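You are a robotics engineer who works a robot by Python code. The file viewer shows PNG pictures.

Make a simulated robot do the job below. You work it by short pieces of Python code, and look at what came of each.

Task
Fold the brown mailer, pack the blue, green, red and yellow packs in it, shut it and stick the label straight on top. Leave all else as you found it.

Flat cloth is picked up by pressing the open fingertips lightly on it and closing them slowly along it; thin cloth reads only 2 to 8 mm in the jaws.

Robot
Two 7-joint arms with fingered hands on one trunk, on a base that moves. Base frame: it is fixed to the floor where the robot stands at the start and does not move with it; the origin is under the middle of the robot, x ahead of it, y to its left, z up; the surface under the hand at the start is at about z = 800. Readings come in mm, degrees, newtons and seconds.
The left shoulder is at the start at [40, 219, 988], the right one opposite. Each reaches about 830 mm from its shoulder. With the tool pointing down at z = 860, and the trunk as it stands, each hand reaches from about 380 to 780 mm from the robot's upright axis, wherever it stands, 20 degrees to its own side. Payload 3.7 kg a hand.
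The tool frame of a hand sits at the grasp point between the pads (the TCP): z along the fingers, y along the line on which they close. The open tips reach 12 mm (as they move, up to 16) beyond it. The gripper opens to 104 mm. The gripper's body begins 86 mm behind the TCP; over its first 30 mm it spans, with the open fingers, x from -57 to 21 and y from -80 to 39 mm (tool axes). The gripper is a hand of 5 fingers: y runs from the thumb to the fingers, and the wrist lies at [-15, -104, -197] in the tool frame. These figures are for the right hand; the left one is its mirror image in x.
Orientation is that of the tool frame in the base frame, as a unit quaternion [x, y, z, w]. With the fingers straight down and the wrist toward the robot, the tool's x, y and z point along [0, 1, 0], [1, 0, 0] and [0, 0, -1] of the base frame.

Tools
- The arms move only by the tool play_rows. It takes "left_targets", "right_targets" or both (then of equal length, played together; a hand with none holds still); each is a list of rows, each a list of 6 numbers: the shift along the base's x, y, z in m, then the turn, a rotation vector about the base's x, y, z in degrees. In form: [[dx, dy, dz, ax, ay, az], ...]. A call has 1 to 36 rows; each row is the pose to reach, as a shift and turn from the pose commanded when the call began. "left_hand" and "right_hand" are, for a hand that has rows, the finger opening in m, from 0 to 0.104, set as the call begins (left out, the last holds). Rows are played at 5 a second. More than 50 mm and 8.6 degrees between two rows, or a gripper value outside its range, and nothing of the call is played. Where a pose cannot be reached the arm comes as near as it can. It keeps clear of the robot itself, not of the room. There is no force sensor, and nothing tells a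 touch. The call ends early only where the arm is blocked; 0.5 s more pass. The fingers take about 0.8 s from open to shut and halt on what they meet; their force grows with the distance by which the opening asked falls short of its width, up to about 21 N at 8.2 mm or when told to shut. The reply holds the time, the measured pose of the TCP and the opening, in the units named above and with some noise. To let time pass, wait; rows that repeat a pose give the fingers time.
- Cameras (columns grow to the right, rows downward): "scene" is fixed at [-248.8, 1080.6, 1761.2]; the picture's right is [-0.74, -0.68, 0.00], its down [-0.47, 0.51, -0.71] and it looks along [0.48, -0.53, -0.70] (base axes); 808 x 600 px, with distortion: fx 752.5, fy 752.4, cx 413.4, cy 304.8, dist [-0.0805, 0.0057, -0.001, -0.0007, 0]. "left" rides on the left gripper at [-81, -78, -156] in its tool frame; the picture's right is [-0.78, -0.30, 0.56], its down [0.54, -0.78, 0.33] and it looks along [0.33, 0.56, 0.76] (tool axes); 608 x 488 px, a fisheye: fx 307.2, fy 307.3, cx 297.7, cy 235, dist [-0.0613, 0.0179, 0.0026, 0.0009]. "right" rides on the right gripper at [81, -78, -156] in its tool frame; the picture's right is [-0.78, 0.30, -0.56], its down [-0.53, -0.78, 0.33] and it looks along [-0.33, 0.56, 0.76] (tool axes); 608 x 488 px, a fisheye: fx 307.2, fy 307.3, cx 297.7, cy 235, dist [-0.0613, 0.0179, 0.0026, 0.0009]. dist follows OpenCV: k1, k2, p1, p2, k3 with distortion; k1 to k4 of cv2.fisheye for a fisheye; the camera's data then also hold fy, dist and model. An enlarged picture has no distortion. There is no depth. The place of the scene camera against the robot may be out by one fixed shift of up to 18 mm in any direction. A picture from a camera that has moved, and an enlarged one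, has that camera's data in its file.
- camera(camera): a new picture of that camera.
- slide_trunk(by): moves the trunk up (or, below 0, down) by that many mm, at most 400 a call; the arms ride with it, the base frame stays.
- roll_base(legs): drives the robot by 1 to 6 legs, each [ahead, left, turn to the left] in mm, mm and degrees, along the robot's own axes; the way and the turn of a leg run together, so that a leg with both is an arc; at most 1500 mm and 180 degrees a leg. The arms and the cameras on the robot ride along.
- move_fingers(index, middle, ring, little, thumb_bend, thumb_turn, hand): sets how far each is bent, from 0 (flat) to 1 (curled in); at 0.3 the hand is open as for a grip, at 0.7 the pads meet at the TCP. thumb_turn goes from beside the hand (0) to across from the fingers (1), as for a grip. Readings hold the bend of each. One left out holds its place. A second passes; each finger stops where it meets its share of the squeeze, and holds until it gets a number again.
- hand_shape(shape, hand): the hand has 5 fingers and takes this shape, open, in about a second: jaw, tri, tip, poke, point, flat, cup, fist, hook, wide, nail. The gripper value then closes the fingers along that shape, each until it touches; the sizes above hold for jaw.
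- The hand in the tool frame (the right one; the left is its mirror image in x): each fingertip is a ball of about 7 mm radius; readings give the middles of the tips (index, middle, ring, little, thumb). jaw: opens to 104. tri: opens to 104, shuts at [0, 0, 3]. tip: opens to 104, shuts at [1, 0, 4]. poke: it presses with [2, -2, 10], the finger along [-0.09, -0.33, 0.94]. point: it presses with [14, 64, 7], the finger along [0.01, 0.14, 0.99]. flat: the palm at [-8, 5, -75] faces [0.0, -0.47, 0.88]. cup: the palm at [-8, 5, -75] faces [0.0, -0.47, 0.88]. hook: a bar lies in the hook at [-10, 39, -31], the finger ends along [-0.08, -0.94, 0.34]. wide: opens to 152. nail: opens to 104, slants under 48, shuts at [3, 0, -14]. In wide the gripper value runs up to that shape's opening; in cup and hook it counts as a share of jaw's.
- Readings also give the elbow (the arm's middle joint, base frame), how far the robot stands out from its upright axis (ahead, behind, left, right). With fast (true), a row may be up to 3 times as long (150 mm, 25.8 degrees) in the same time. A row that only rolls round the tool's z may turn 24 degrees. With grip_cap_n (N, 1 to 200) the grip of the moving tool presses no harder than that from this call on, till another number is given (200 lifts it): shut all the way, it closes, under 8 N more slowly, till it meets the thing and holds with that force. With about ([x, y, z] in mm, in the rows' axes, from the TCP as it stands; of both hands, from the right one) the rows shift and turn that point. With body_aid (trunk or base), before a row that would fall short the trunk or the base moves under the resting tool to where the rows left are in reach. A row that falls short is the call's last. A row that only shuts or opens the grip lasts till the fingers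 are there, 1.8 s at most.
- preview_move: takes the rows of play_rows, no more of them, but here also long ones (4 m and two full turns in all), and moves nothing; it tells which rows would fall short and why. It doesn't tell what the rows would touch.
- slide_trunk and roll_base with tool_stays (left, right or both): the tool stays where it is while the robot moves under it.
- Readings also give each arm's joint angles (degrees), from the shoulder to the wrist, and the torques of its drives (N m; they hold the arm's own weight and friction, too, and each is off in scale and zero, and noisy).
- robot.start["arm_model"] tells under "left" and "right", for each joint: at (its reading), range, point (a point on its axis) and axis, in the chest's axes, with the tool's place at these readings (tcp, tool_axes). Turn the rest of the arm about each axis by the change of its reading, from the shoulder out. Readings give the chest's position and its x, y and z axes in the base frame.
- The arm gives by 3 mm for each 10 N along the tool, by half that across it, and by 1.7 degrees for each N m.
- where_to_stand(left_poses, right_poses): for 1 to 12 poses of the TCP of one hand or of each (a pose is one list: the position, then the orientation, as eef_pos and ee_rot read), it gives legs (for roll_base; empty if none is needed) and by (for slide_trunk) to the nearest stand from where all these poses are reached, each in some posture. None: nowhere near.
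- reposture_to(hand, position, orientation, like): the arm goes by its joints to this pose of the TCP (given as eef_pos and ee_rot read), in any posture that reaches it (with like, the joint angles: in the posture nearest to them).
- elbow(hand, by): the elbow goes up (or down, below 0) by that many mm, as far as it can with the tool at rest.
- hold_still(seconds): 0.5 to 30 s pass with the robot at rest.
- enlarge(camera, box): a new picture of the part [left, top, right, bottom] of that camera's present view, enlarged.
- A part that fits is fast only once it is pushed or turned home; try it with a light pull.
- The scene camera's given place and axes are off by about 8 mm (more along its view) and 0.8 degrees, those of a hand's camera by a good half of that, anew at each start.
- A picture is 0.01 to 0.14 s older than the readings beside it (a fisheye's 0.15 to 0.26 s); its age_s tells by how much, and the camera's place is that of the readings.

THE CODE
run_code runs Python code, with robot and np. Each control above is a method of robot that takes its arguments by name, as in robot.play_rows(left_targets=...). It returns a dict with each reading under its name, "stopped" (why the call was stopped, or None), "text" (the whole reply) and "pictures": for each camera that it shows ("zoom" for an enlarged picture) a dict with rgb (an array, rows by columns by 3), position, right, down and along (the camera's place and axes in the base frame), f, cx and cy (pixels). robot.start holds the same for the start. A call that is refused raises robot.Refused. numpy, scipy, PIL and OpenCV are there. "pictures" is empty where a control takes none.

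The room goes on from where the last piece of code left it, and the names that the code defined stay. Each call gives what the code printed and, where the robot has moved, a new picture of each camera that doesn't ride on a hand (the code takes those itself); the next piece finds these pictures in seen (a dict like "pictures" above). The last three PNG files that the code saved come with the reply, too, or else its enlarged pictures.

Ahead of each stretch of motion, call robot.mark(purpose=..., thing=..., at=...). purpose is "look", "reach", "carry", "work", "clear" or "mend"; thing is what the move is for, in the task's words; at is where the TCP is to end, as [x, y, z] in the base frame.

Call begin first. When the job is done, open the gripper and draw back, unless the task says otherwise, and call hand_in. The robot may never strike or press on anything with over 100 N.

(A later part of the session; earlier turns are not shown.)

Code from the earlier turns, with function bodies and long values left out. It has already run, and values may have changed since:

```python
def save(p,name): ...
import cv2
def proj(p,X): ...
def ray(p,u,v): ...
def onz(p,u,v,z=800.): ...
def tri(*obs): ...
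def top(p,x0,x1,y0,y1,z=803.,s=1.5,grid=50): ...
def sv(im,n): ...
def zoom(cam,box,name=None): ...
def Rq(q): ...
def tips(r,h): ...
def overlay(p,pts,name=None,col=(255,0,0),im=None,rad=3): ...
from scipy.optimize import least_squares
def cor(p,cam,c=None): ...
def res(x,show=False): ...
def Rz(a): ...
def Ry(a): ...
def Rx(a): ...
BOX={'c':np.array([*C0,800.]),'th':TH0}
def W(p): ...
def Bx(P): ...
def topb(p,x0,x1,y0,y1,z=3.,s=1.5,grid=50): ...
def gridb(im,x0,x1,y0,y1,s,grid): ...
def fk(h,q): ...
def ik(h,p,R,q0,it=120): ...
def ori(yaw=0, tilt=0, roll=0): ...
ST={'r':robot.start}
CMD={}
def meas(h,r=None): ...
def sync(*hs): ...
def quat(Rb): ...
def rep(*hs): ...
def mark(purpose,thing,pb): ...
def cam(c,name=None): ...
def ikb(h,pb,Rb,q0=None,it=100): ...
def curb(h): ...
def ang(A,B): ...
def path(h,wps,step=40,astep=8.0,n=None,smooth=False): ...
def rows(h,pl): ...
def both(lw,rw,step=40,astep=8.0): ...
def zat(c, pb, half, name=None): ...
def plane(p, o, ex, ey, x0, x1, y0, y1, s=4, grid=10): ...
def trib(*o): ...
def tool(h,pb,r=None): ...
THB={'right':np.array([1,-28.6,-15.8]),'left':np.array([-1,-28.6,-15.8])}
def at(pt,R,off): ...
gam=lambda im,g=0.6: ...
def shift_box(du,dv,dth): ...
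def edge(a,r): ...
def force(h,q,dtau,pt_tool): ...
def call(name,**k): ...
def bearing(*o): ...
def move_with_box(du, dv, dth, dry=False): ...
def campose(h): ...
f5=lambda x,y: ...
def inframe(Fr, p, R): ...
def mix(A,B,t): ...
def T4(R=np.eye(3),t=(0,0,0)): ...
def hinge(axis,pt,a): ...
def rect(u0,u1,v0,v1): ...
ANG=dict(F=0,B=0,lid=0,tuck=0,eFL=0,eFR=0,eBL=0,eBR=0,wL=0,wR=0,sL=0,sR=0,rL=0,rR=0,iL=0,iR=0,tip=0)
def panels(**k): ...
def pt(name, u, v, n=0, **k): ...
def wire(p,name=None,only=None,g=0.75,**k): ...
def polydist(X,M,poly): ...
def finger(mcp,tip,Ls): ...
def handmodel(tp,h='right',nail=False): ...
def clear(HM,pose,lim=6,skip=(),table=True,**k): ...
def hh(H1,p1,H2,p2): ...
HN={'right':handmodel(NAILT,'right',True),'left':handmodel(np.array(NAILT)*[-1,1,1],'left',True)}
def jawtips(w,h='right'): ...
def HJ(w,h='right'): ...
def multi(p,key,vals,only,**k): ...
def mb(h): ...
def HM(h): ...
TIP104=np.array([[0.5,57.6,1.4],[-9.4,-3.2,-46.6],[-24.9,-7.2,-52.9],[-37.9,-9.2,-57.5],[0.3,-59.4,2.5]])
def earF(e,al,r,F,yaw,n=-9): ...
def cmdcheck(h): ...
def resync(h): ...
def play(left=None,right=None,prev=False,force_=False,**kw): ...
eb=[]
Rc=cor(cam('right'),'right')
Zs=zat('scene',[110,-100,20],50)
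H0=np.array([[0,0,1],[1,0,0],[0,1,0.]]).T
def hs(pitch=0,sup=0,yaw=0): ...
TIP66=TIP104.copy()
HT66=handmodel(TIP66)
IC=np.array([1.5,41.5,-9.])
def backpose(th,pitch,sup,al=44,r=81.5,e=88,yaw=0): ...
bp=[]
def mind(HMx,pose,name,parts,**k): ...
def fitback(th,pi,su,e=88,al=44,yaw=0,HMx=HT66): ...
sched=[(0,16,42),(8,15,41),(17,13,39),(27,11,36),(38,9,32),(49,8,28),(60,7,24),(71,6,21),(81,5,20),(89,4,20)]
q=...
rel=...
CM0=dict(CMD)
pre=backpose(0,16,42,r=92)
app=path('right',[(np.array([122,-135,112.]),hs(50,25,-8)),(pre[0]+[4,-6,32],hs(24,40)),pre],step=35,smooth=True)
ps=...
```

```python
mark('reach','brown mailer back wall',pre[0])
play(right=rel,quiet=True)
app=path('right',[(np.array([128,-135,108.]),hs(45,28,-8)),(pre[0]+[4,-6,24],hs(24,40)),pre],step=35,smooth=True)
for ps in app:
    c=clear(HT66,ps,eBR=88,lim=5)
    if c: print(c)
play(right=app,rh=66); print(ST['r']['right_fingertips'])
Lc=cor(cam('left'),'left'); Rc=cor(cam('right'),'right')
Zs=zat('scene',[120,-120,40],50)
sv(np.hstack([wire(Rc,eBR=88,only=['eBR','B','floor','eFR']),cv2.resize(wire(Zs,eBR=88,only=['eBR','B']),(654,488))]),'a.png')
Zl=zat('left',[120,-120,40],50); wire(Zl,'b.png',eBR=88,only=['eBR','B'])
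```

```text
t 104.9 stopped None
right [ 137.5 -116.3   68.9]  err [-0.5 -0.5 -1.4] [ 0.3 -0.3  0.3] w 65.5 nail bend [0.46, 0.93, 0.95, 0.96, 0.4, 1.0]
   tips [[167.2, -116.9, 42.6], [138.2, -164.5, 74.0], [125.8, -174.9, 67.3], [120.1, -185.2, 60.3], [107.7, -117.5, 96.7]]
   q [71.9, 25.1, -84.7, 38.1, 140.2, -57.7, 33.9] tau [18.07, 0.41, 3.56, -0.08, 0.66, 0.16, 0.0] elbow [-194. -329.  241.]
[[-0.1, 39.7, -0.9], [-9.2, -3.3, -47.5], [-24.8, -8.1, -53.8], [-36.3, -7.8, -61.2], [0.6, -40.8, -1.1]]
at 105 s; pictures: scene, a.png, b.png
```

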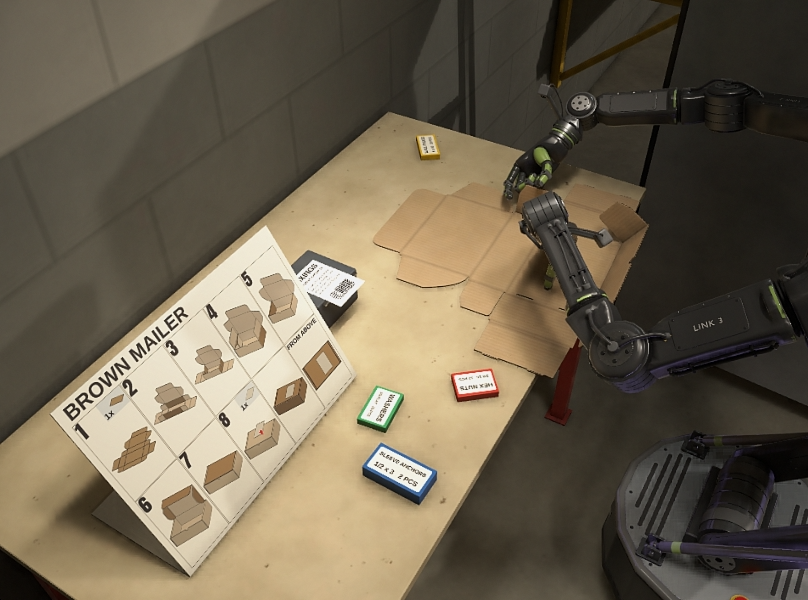

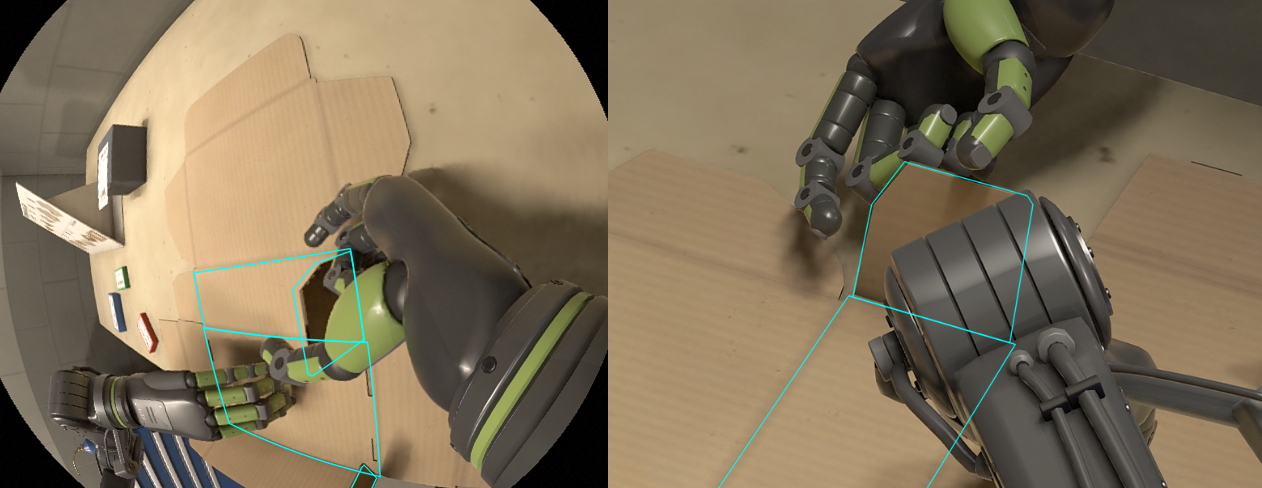

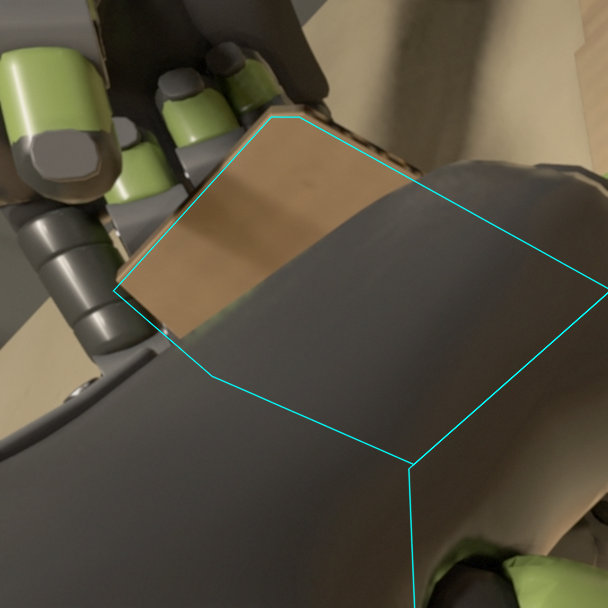

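```python
ANG.update(eBR=88)
TIP66=np.array(ST['r']['right_fingertips']); HT66=handmodel(TIP66)
J=finger([10,37,-73],TIP66[0],[38,28,16]); print(np.round(J,1))
IC=J[2]+[0,0,1]
bp=[]
for th,pi,su in sched:
    r=fitback(th,pi,su,HMx=HT66); ps=backpose(th,pi,su,r=r-min(2.5,1+th/30)); bp.append(ps)
    print(th,round(r,1),ps[0].round(),clear(HT66,ps,B=th,eBR=88,lim=7))
mark('work','brown mailer back wall',bp[-1][0])
play(right=[backpose(0,16,42,r=86)]+bp[:6])
Rc=cor(cam('right'),'right'); Zs=zat('scene',[150,-50,80],110)
sv(np.hstack([wire(Rc,B=49),cv2.resize(wire(Zs,B=49),(654,488))]),'a.png'); rep('left')
```

```text
[[ 10.   37.  -73. ]
 [  5.   56.  -40.1]
 [  1.9  50.5 -12.6]
 [ -0.1  39.7  -0.9]]
0 87.5 [ 125. -113.   75.] ['eBR-idx2 4', 'eBR-idx3 0']
8 86.7 [ 117. -113.   86.] ['eBR-idx2 3', 'eBR-idx3 0']
17 85.8 [ 105. -113.   96.] ['eBR-idx2 2', 'eBR-idx3 -0']
27 84.8 [  90. -113.  105.] ['eBR-idx2 1', 'eBR-idx3 -1']
38 83.6 [  72. -113.  110.] ['eBR-idx2 -1', 'eBR-idx3 -1']
49 82.9 [  53. -113.  112.] ['eBR-idx2 -2', 'eBR-idx3 -2']
60 82.2 [  34. -113.  110.] ['eBR-idx2 -2', 'eBR-idx3 -2']
71 82.2 [  16. -113.  106.] ['eBR-idx2 -2', 'eBR-idx3 -2']
81 82.2 [   0. -113.  102.] ['eBR-idx2 -2', 'eBR-idx3 -1']
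89 82.3 [ -11. -113.   97.] ['eBR-idx2 -2', 'eBR-idx3 -1']
t 106.8 stopped None
right [  53.9 -114.7  113.1]  err [ 1.1 -1.9  1.5] [-0.  -1.1  0.3] w 66.2 nail bend [0.45, 0.93, 0.95, 0.96, 0.4, 1.0]
   tips [[91.3, -114.1, 95.7], [50.1, -163.0, 112.4], [39.3, -171.5, 101.6], [34.9, -180.4, 92.2], [17.9, -115.9, 132.2]]
   q [63.1, 49.8, -79.2, 84.7, 139.3, -29.3, 34.0] tau [10.34, 2.43, 2.74, 1.69, 0.27, -0.87, 0.1] elbow [-290. -437.  235.]
t 106.8 stopped None
left [ 9.7 22.4 12.8]  err [ 0.5 -1.1  7.8] [-0.8 -0.6 -0.4] w 85.0 jaw bend [0.37, 0.37, 0.37, 0.38, 0.37, 0.98]
   tips [[4.1, -27.4, 9.2], [20.9, -28.6, 9.5], [36.7, -28.3, 13.5], [52.0, -27.6, 29.1], [10.2, 73.7, 7.8]]
   q [51.7, 23.3, -51.9, 83.1, 76.9, -74.1, -43.0] tau [9.59, 1.72, 0.69, -0.63, -1.39, 0.0, -0.05] elbow [-182.  336.  157.]
at 107 s; pictures: scene, a.png
```

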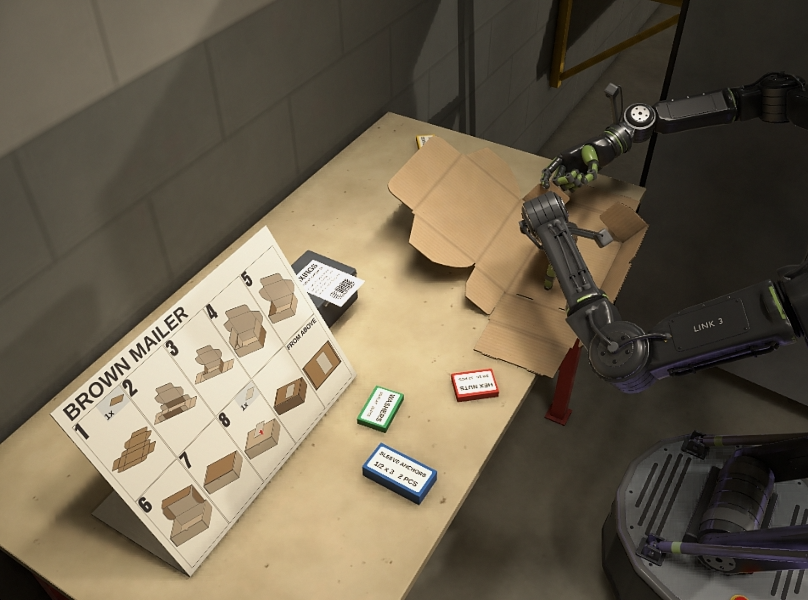

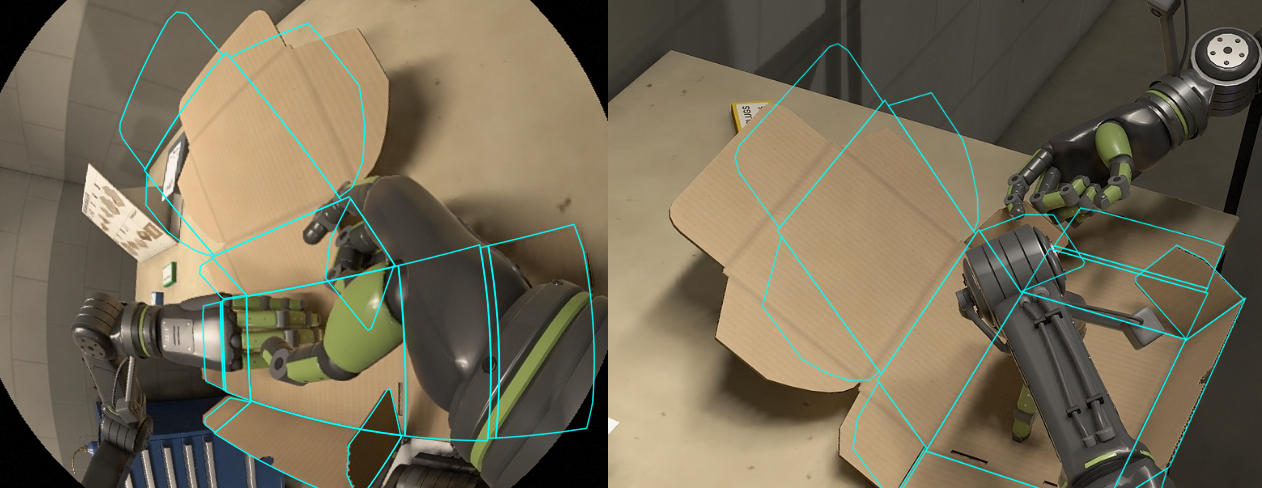

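```python
Zr=zat('right',[80,-122,70],75); Zl=zat('left',[70,-122,70],60)
sv(np.hstack([wire(Zr,B=45,eBR=84,only=['eBR','B'],g=0.55),wire(Zl,B=45,eBR=84,only=['eBR','B'],g=0.6)]),'a.png')
Zs=zat('scene',[80,-122,80],35); wire(Zs,'b.png',B=45,eBR=84,only=['eBR','B'],g=0.6)
```

```text
at 107 s; pictures: a.png, b.png
```

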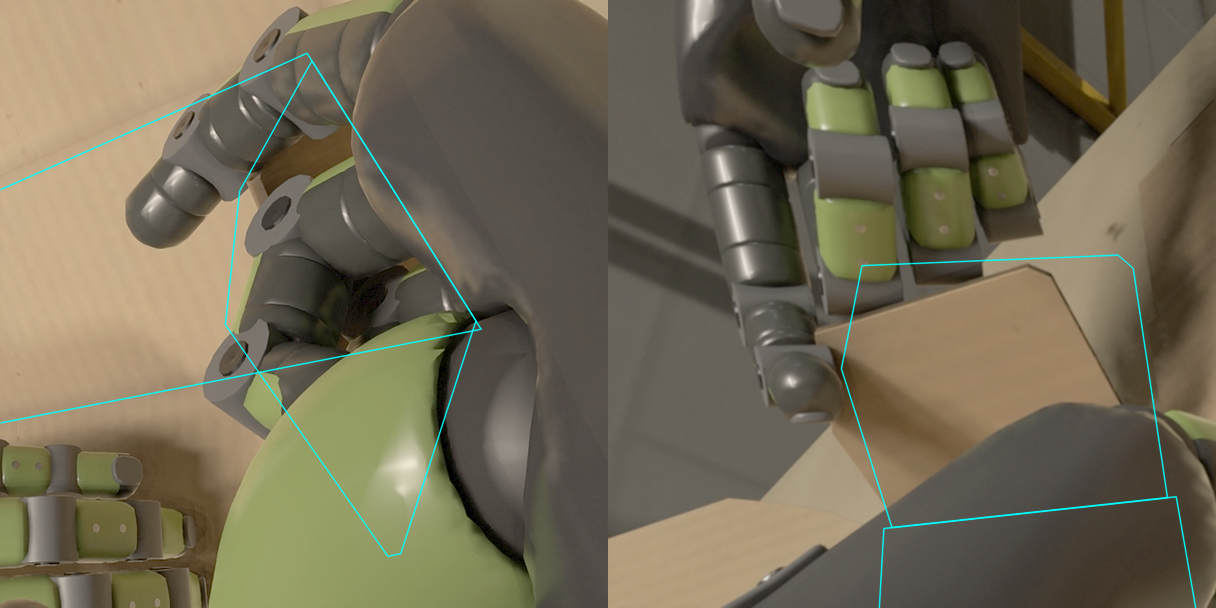

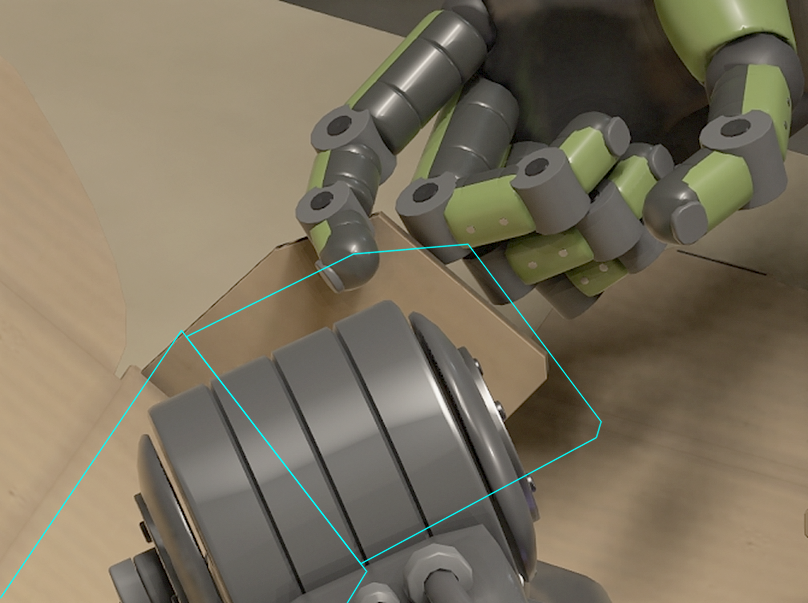

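```python
def fit(obs,keys,x0,pose=False,**k):
    # obs: (picture, panel, u, v, px, py)
    def f(x):
        a={**k,**dict(zip(keys,x))}; o=[]
        for p,n,u,v,px,py in obs:
            X=pt(n,u,v,0,**a)
            if pose: X=Rz(x[-1])@X+[x[-3],x[-2],0]
            Xw=W(X); o+=list((proj(p,Xw)-[px,py])*np.linalg.norm(Xw-p['position'])/p['f'])
        if pose: o+=[x[-3]*.1,x[-2]*.1,x[-1]*.3]
        return o
    s=least_squares(f,list(x0)+([0,0,0] if pose else []),loss='soft_l1'); print(dict(zip(list(keys)+['du','dv','dth'],s.x.round(1))),np.round(f(s.x),1)); return s.x
obs=[(Zl,'eBR',140,-197.5,208,331),(Zl,'eBR',85,-197.5,422,267),(Zs,'eBR',152,-172,277,246),(Zs,'eBR',140,-197.5,381,213),(Zs,'eBR',85,-197.5,545,354),(Zs,'eBR',155,-122.5,140,373)]
x=fit(obs,['B','eBR'],[40,80]); x2=fit(obs,['B','eBR'],[40,80],pose=True)
print(clear(HM('right'),mb('right'),B=x[0],eBR=x[1],lim=12))
print(trib((Zl,208,331),(Zs,381,213)),trib((Zl,422,267),(Zs,545,354)),'tip',trib((Zl,190,380),(Zs,350,255)),Bx(tips(ST['r'],'right'))[0],'DIP',trib((Zr,186,126),(Zs,320,203)))
p,R=mb('right'); print(p+R@IC)
```

```text
{'B': np.float64(30.6), 'eBR': np.float64(80.8)} [-1.8 -1.4  2.5 -0.8 -1.7  0.8 -1.5 -0.3  0.8  1.6 -1.3  0.2]
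{'B': np.float64(28.6), 'eBR': np.float64(81.9), 'du': np.float64(3.2), 'dv': np.float64(1.5), 'dth': np.float64(-2.2)} [-2.  -0.8  1.1 -0.8 -1.8  0.6 -2.3 -0.7  0.4  1.1  0.3 -0.   0.3  0.2
 -0.7]
['eBR-idx1 12', 'eBR-idx2 -4', 'eBR-idx3 -1', 'eBR-mid1 6', 'eBR-mid2 7', 'eBR-ring1 11', 'eBR-ring2 12']
(array([  93.1, -134. ,   95.4]), [1.0, 1.0]) (array([  47.7, -133.6,   69.8]), [0.4, 0.4]) tip (array([  92.8, -112.5,   97.4]), [0.2, 0.2]) [  91.33983    -114.07792536   95.74844958] DIP (array([ 105.9, -126.9,   99.6]), [0.3, 0.3])
[ 100.59292028 -125.67140084   93.39454776]
at 107 s; pictures: none, as the robot has not moved
```

```python
def bpose(th,pi,su,al=48,r=66.5,v=-124.5):
    c=pt('eBR',79.5+r,-122.5-al,0,B=th,eBR=90); c[1]=v
    return at(c,hs(pi,su),IC)
bp=[bpose(38,8,28,al=57),bpose(46,8,28,al=49),bpose(54,7,28),bpose(62,6,28),bpose(70,6,28)]
for ps,th in zip(bp,(38,46,54,62,70)): print((ps[0]+ps[1]@IC).round(),clear(HT66,ps,B=th,eBR=86,lim=7))
play(right=bp)
Zr=zat('right',[60,-122,60],90); Zl=zat('left',[50,-122,60],70)
sv(np.hstack([wire(Zr,B=70,eBR=86,only=['eBR','B','floor'],g=0.55),wire(Zl,B=70,eBR=86,only=['eBR','B','floor'],g=0.6)]),'a.png')
Zs=zat('scene',[60,-50,100],90); wire(Zs,'b.png',B=70,eBR=86,g=0.6)
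```

```text
[  97. -124.   87.] ['eBR-idx2 -9', 'eBR-idx3 -8']
[  90. -124.   83.] ['eBR-idx2 -9', 'eBR-idx3 -8']
[  80. -124.   84.] ['eBR-idx2 -9', 'eBR-idx3 -8']
[  68. -124.   83.] ['eBR-idx2 -9', 'eBR-idx3 -8']
[  57. -124.   80.] ['eBR-idx2 -9', 'eBR-idx3 -8']
t 108.3 stopped None
right [  10.5 -111.9  112.2]  err [-0.6  1.2 10.9] [ 0.2 -2.   0.1] w 65.5 nail bend [0.51, 0.93, 0.95, 0.96, 0.4, 1.0]
   tips [[41.1, -111.5, 97.4], [5.4, -158.2, 109.9], [-5.0, -168.0, 98.4], [-9.4, -176.6, 88.7], [-25.9, -113.1, 130.7]]
   q [57.1, 55.9, -76.9, 95.4, 139.6, -23.1, 32.7] tau [4.07, 4.22, -2.19, -1.28, -0.8, -0.51, 0.18] elbow [-321. -456.  231.]
at 108 s; pictures: scene, a.png, b.png
```

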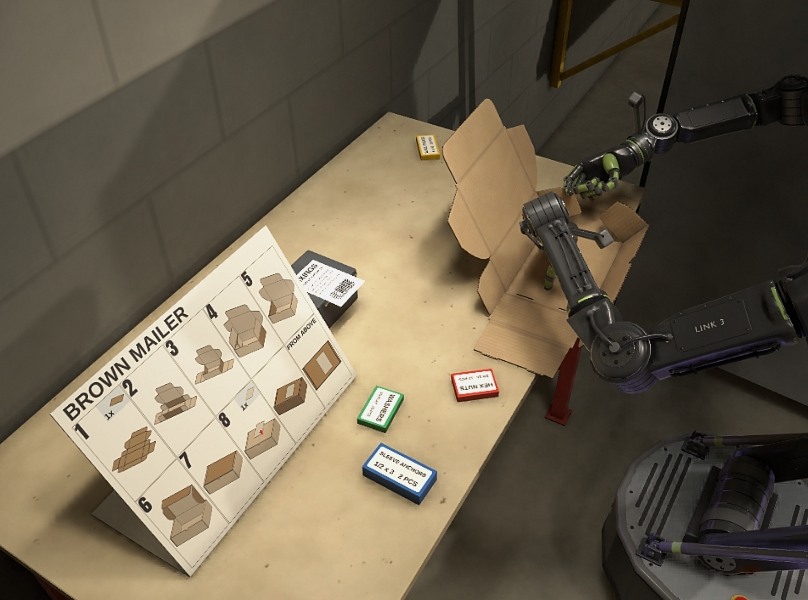

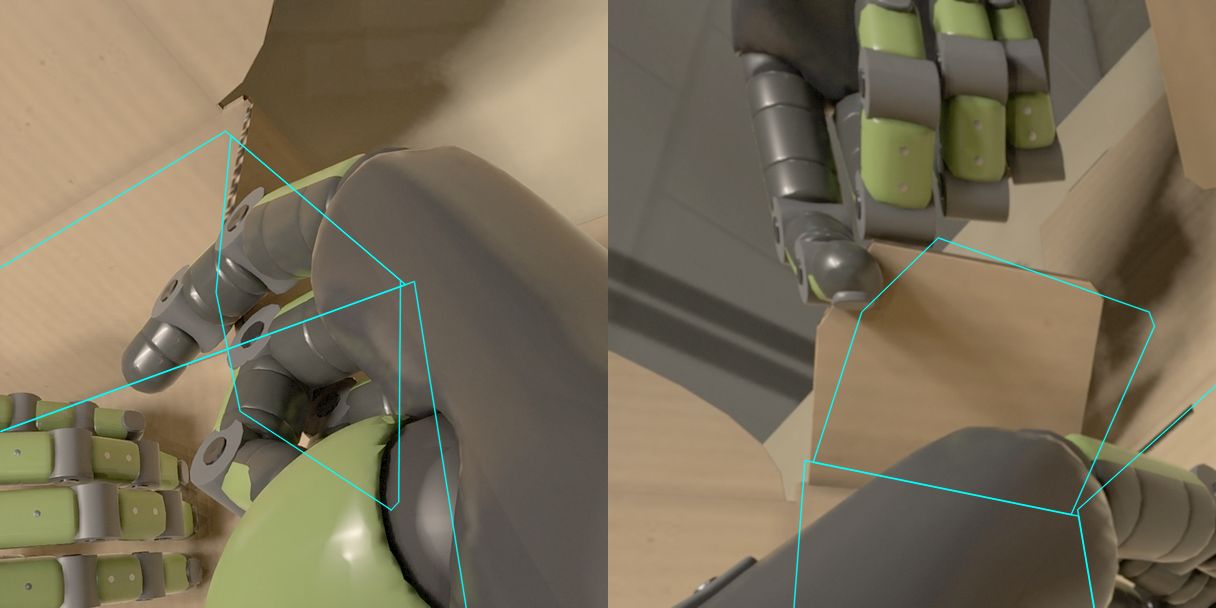

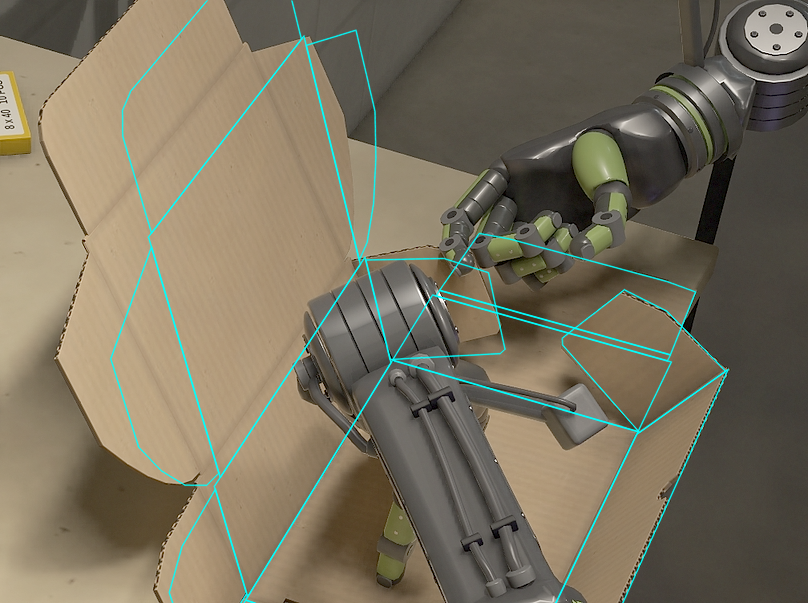

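```python
obs=[(Zl,'eBR',140,-197.5,264,243),(Zl,'eBR',85,-197.5,481,282),(Zl,'eBR',152,-172,211,322),(Zr,'eBR',155,-122.5,249,101),(Zs,'eBR',155,-122.5,355,261),(Zs,'eBR',84,-197,496,337),(Zs,'B',79.5,122.5,247,598),(Zs,'F',-79.5,-122.5,639,433)]
x=fit(obs,['B','eBR'],[60,80]); x2=fit(obs,['B','eBR'],[60,80],pose=True)
print(clear(HM('right'),mb('right'),B=x[0],eBR=x[1],lim=12))
J=finger([10,37,-73],ST['r']['right_fingertips'][0],[38,28,16]); p,R=mb('right'); print([(p+R@j).round(1) for j in J])
M=panels(B=x[0],eBR=x[1])['eBR'][0]; print([((p+R@j-M[:3,3])@M[:3,:3]).round(1) for j in J])
for a in ((152,-172),(140,-197.5)): print(pt('eBR',*a,B=x[0],eBR=x[1]).round(1))
Zr2=zat('right',p+R@J[2],30); Zl2=zat('left',p+R@J[2],25); Zs2=zat('scene',p+R@J[2],20)
sv(np.hstack([gam(Zr2['rgb'],.5),gam(Zl2['rgb'],.5)]),'a.png'); sv(gam(Zs2['rgb'],.55),'b.png')
```

```text
{'B': np.float64(60.1), 'eBR': np.float64(77.4)} [ 0.4 -0.2  1.9  0.9  0.1  3.1 -2.1  0.4 -5.7  0.5  2.8 -8.6  0.1 -0.9
 -1.8  0.6]
{'B': np.float64(59.5), 'eBR': np.float64(81.2), 'du': np.float64(-0.5), 'dv': np.float64(-1.5), 'dth': np.float64(-0.4)} [ 0.4 -0.1  2.8  0.7  0.4  2.7  0.   0.1 -4.1 -0.2  3.8 -7.2  0.5 -2.3
 -0.1  0.5 -0.  -0.1 -0.1]
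['eBR-idx1 5', 'eBR-idx2 -3', 'eBR-idx3 7', 'eBR-mid1 1', 'eBR-mid2 2', 'eBR-ring1 9', 'eBR-ring2 10']
[array([  51.6, -183.4,  111.5]), array([  61.6, -149.3,   97.2]), array([  52.5, -122.7,   95.3]), array([  41.1, -111.5,   97.4])]
[array([ 160.9, -213. ,  -40.7]), array([ 153.5, -190.1,  -10.9]), array([ 147.3, -191.1,   16.5]), array([ 143.4, -199.3,   29.9])]
[  73.8 -133.3   88.4]
[  46.3 -138.8   90.5]
at 108 s; pictures: a.png, b.png
```

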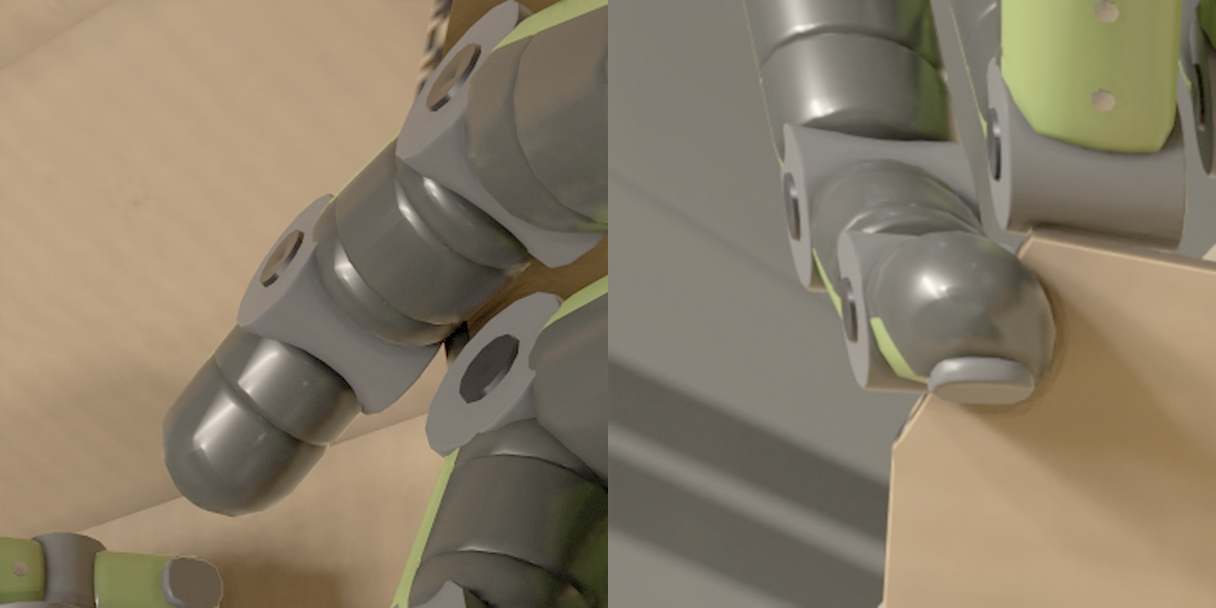

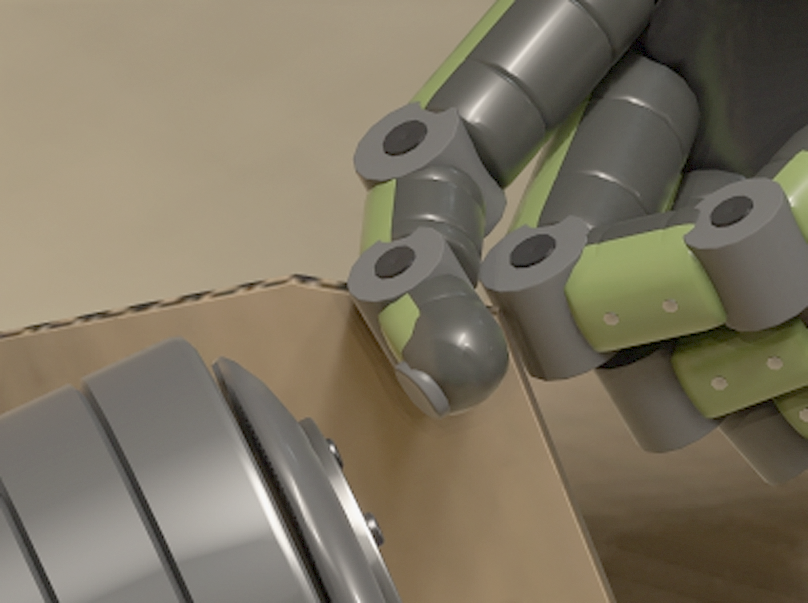

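```python
CC=J[1]+0.55*(J[2]-J[1]); print(CC,p+R@CC)
v0=(curb('right')[0]+curb('right')[1]@CC)[1]
def cpose(th,r,al,su=28,pi=6,v=None):
    c=pt('eBR',79.5+r,-122.5-al,0,B=th,eBR=90); c[1]=v0 if v is None else v
    return at(c,hs(pi,su),CC)
bp=[cpose(62,64,64.5),cpose(66,66.3,65),cpose(72,66.8,64.5),cpose(78,67.1,64),cpose(84,67.4,63.3,pi=5),cpose(89,67.5,62.7,pi=4),cpose(92,66,62,pi=4)]
for ps,th in zip(bp,(62,66,72,78,84,89,92)): print((ps[0]+ps[1]@CC).round(1),clear(HM('right'),ps,B=th,eBR=78,lim=7))
mark('work','brown mailer back wall',bp[-1][0])
play(right=bp)
Zr=zat('right',[10,-122,50],110); Zl=zat('left',[20,-122,50],80)
sv(np.hstack([wire(Zr,B=90,eBR=79,only=['eBR','B','floor','eFR'],g=0.55),wire(Zl,B=90,eBR=79,only=['eBR','B','floor','eFR'],g=0.6)]),'a.png')
Zs=zat('scene',[40,0,120],110); wire(Zs,'b.png',B=90,eBR=79,g=0.6)
```

```text
[  3.4165      48.4303038  -23.39577372] [  56.61732871 -134.70475757   96.1646958 ]
[  52.6 -136.1   88.3] ['eBR-idx1 5', 'eBR-idx2 -9', 'eBR-idx3 4', 'eBR-mid1 2', 'eBR-mid2 3']
[  47.1 -136.1   88.5] ['eBR-idx1 5', 'eBR-idx2 -8', 'eBR-idx3 4', 'eBR-mid1 3', 'eBR-mid2 4']
[  38.8 -136.1   85. ] ['eBR-idx1 5', 'eBR-idx2 -8', 'eBR-idx3 4', 'eBR-mid1 3', 'eBR-mid2 4']
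[  30.8 -136.1   80.4] ['eBR-idx1 5', 'eBR-idx2 -8', 'eBR-idx3 4', 'eBR-mid1 3', 'eBR-mid2 4']
[  23.6 -136.1   75.1] ['eBR-idx1 5', 'eBR-idx2 -8', 'eBR-idx3 4', 'eBR-mid1 3', 'eBR-mid2 4']
[  18.  -136.1   70.1] ['eBR-idx1 5', 'eBR-idx2 -8', 'eBR-idx3 4', 'eBR-mid1 3', 'eBR-mid2 4']
[  15.2 -136.1   65.3] ['eFR-mid2 5', 'eFR-mid3 6', 'eBR-idx1 5', 'eBR-idx2 -9', 'eBR-idx3 4', 'eBR-mid1 3', 'eBR-mid2 4']
t 110.2 stopped None
right [ -33.7 -113.6   89.9]  err [-3.8 -0.6  6.3] [-0.1 -1.4  0.1] w 65.6 nail bend [0.47, 0.93, 0.95, 0.96, 0.4, 1.0]
   tips [[0.8, -113.8, 72.6], [-40.1, -162.3, 86.0], [-50.2, -169.1, 74.9], [-54.9, -177.3, 64.9], [-69.9, -114.7, 108.8]]
   q [47.7, 60.3, -73.1, 102.9, 141.3, -18.9, 28.0] tau [6.01, 4.71, 1.16, -0.99, -0.28, 0.74, 0.19] elbow [-355. -468.  221.]
at 110 s; pictures: scene, a.png, b.png
```

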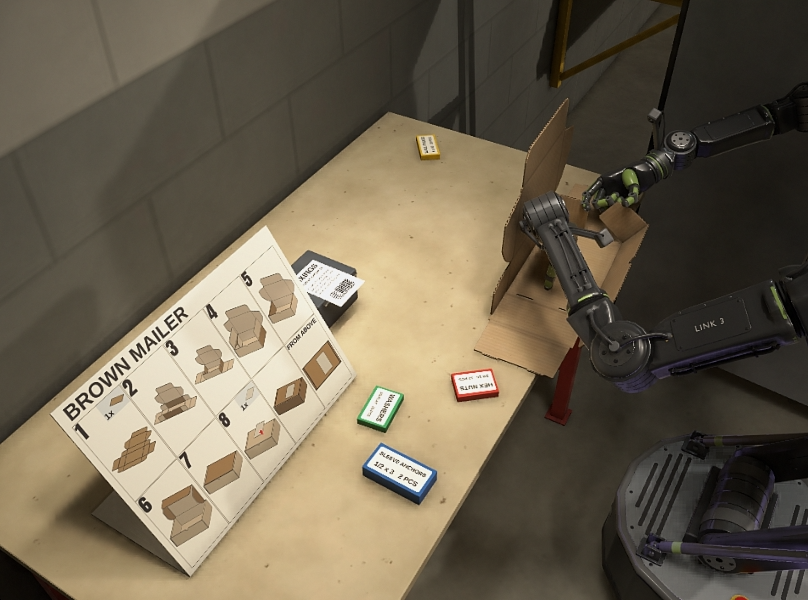

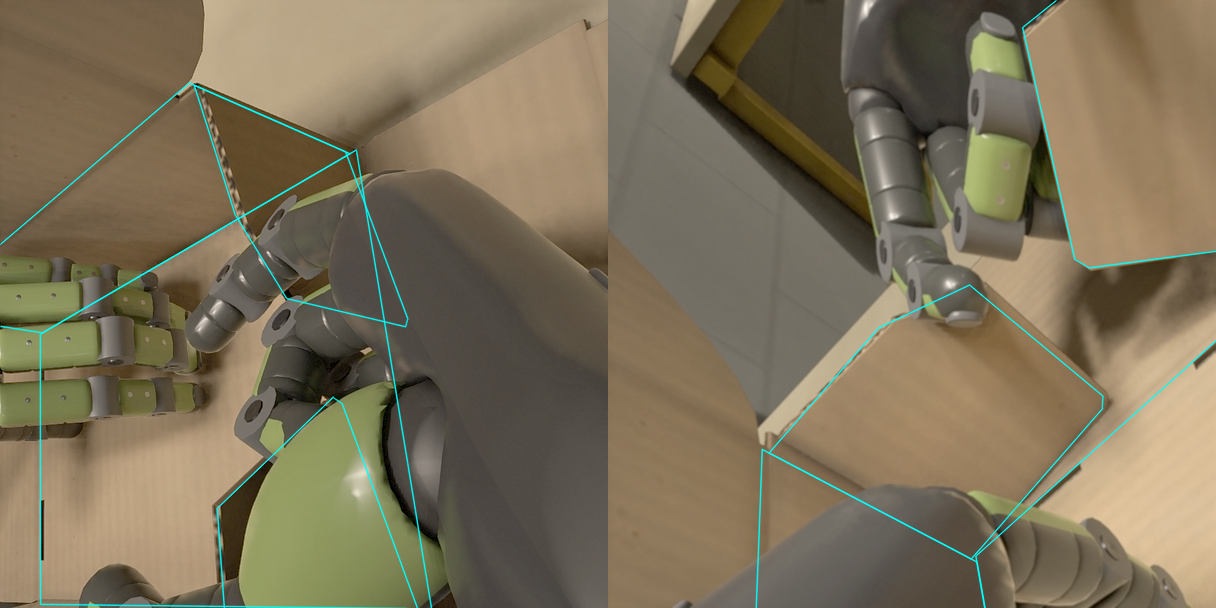

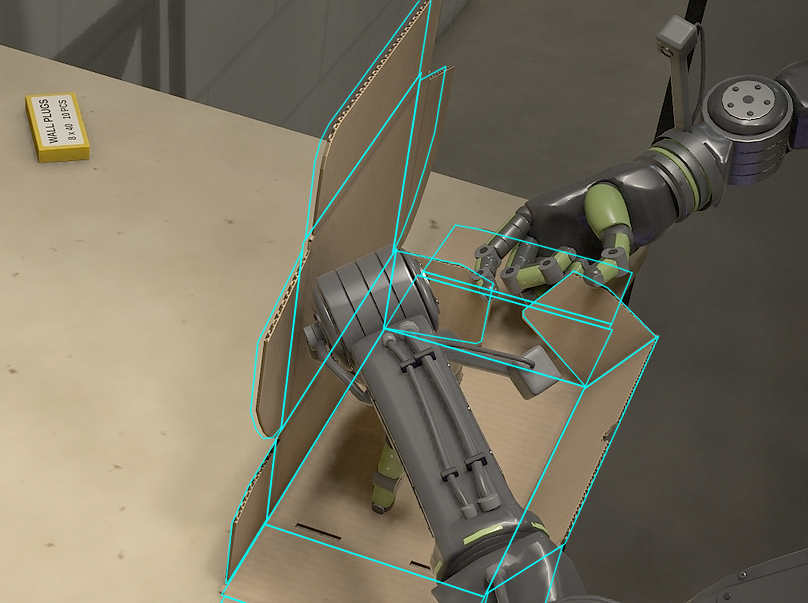

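```python
ANG.update(B=90.5,eBR=79,F=57)
HL=HJ(86,'left'); IL=np.array([-5.3,50,3.6])
def earB(e,al,w,yaw,tilt,n=-8.7,roll=0):
    return at(pt('eBL',79.5+w-1.5,122.5+al,n,eBL=e),ori(yaw,tilt,roll),IL)
l0,Rl0=curb('left')
pre=earB(-7,63,50,0,8,roll=-8)
app=path('left',[(l0+[-3,2,25],Rl0),([-5,110,62],ori(-55,4)),at([45,205,56],ori(-12,8,-6),IL),at([88,213,51],ori(0,8,-8),IL),at([97,200,50],ori(0,8,-8),IL),pre],step=35,smooth=True)
for ps in app: print((ps[0]+ps[1]@IL).round(),clear(HL,ps,lim=7,table=False))
eb=[]
for e,al,yaw,t,ro in [(8,62,0,7,-8),(26,60,0,6,-6),(44,60,0,5,-4),(62,60,0,4,-2),(80,60,0,3,0),(98,60,0,2,0),(116,60,-2,2,0),(134,60,-4,2,0),(150,60,-6,2,0),(164,60,-8,2,0)]:
    ps=earB(e,al,48,yaw,t,roll=ro); eb.append(ps); print(e,(ps[0]+ps[1]@IL).round(),clear(HL,ps,eBL=e,lim=7),hh(HL,ps,HM('right'),mb('right')))
play(left=app+eb,prev=True)
```

```text
[  1. -24.  29.] []
[  4. -14.  40.] []
[ 8.  2. 49.] []
[11. 24. 56.] []
[15. 47. 60.] []
[20. 68. 62.] []
[25. 91. 62.] []
[ 30. 118.  62.] []
[ 34. 145.  61.] []
[ 38. 171.  60.] []
[ 41. 191.  58.] []
[ 44. 204.  56.] []
[ 60. 209.  54.] []
[ 89. 213.  51.] []
[ 95. 184.  50.] []
8 [ 79. 185.  48.] ['eBL-idx2 3', 'eBL-idx3 0', 'eBL-mid2 6', 'eBL-mid3 3'] cam-th3 228
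26 [ 61. 180.  48.] ['eBL-idx2 3', 'eBL-idx3 -0'] cam-th3 219
44 [ 44. 172.  48.] ['eBL-idx2 2', 'eBL-idx3 -0'] cam-th3 208
62 [ 30. 158.  48.] ['eBL-idx2 0', 'eBL-idx3 -0'] cam-th3 192
80 [ 22. 141.  47.] ['eBL-idx2 -2', 'eBL-idx3 -0'] cam-th3 174
98 [ 18. 123.  47.] ['eBL-idx2 -3', 'eBL-idx3 -2'] cam-th3 159
116 [ 21. 104.  47.] ['eBL-idx2 -5', 'eBL-idx3 -4'] cam-th3 147
134 [30. 87. 48.] ['eBL-idx2 -6', 'eBL-idx3 -5', 'eBL-mid2 6'] cam-th3 136
150 [42. 75. 48.] ['eBL-idx2 -6', 'eBL-idx3 -5', 'eBL-mid2 1', 'eBL-mid3 2'] cam-th3 128
164 [54. 67. 48.] ['B-ring2 6', 'B-ring3 7', 'lid-ring1 7', 'lid-ring2 7', 'eBL-idx2 -6', 'eBL-idx3 -5', 'eBL-mid2 -3', 'eBL-mid3 -2', 'eBL-ring2 -1', 'eBL-ring3 -0', 'eBL-lit2 6'] cam-th3 125
every row is in reach
left fingertips at the last pose, as now bent (base frame): [[308.0, 122.0, 847.0], [305.0, 139.0, 848.0], [304.0, 155.0, 851.0], [300.0, 170.0, 866.0], [207.0, 114.0, 845.0]]
at 110 s; pictures: scene
```

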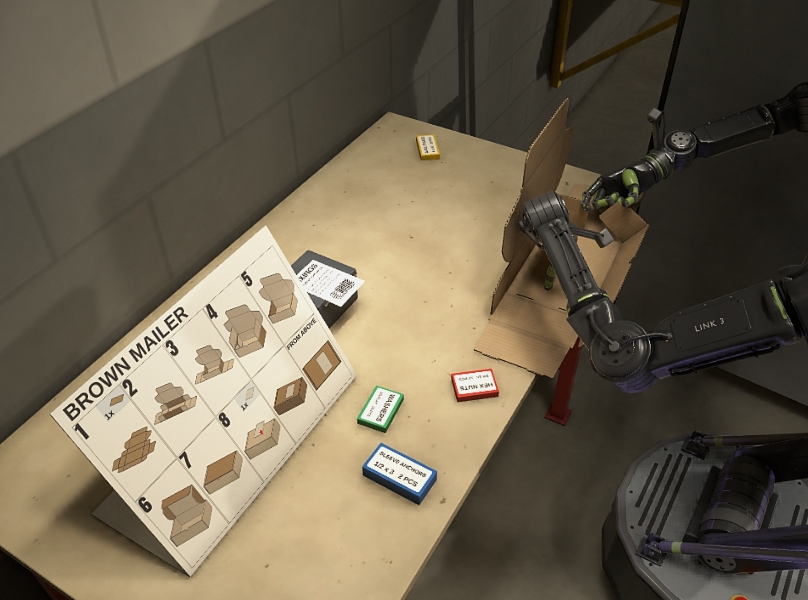

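```python
r0,Rr0=curb('right')
app2=app[:-2]+[at([80,214,52],ori(0,8,-8),IL),at([95,208,50],ori(0,8,-8),IL),at([96,187,50],ori(0,8,-8),IL)]
mark('reach','brown mailer left back ear',app2[-1][0])
play([(l0,Rl0)]+app2,[(r0+[-0.8,0,-2.3],Rr0)])
Lc=cor(cam('left'),'left'); Rc=cor(cam('right'),'right')
sv(np.hstack([wire(Lc),wire(Rc)]),'a.png'); Zs=zat('scene',[20,0,60],100); wire(Zs,'b.png',g=0.6)
```

```text
t 114.8 stopped None
left [ 47.1 191.9  44.7]  err [ 1.1  0.2 -1.2] [ 0.2  0.  -0. ] w 84.6 jaw bend [0.37, 0.37, 0.37, 0.38, 0.38, 0.98]
   tips [[97.0, 187.0, 48.1], [97.4, 203.6, 45.5], [97.2, 219.9, 47.6], [94.5, 237.3, 60.6], [-2.8, 190.4, 34.9]]
   q [29.1, 40.5, -32.5, 115.1, 24.1, -76.5, 49.9] tau [11.98, 4.86, 5.34, 4.07, -0.63, 0.74, 0.03] elbow [-276.  429.  124.]
right [ -30.6 -112.3   81.4]  err [0.1 0.7 0.1] [-0.1 -0.3  0.4] w 65.6 nail bend [0.46, 0.93, 0.95, 0.96, 0.4, 1.0]
   tips [[4.4, -113.0, 62.8], [-36.8, -161.0, 77.6], [-47.2, -167.8, 66.7], [-52.0, -176.0, 56.8], [-66.4, -113.6, 101.0]]
   q [47.0, 59.8, -72.9, 102.0, 141.7, -19.7, 27.8] tau [11.25, 5.45, 4.54, 2.62, 0.15, 0.22, 0.03] elbow [-357. -467.  220.]
at 115 s; pictures: scene, a.png, b.png
```

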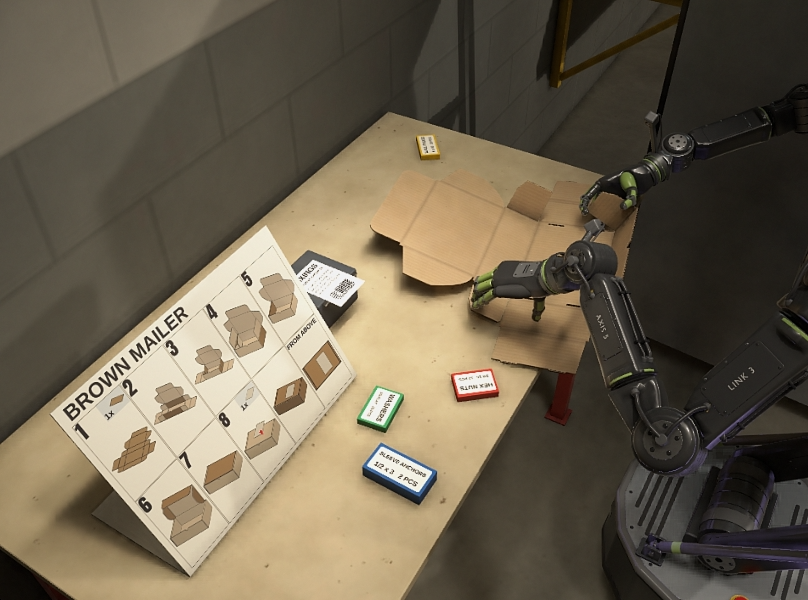

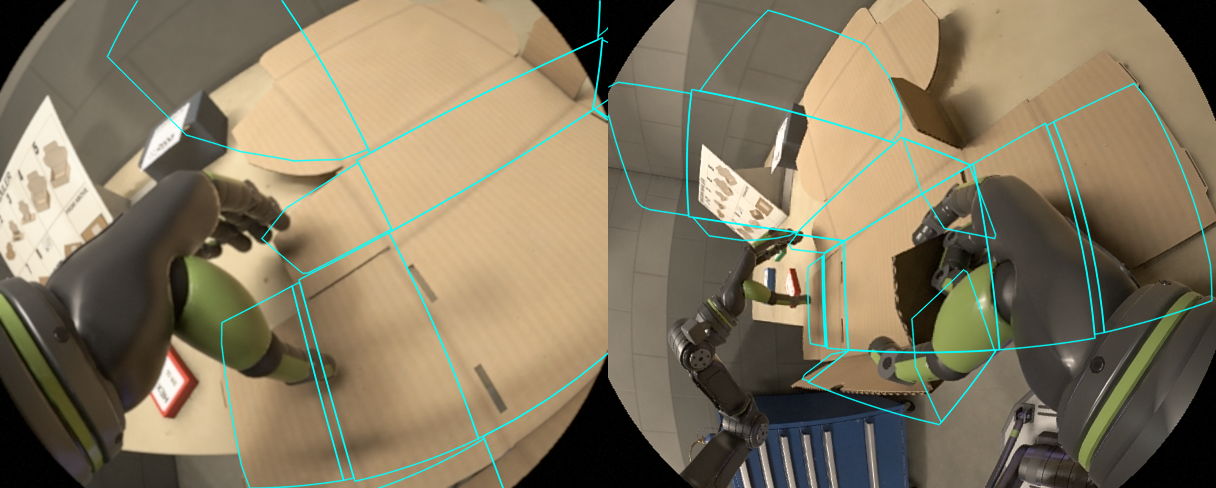

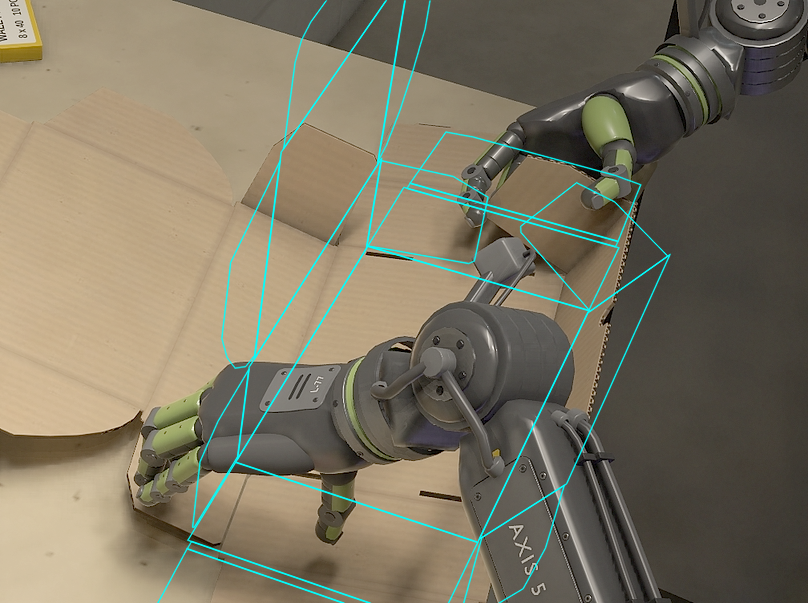

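```python
Zs=cor(zoom('scene',[360,150,680,400]),'scene'); sv(topb(Zs,-200,420,-370,400,z=3,s=1.5),'b.png')
sv(np.hstack([topb(Lc,-150,200,-200,350,z=3,s=1.6),topb(Rc,-150,200,-350,200,z=3,s=1.6)]),'a.png')
save(Zs,'c.png')
```

```text
at 115 s; pictures: b.png, a.png, c.png
```

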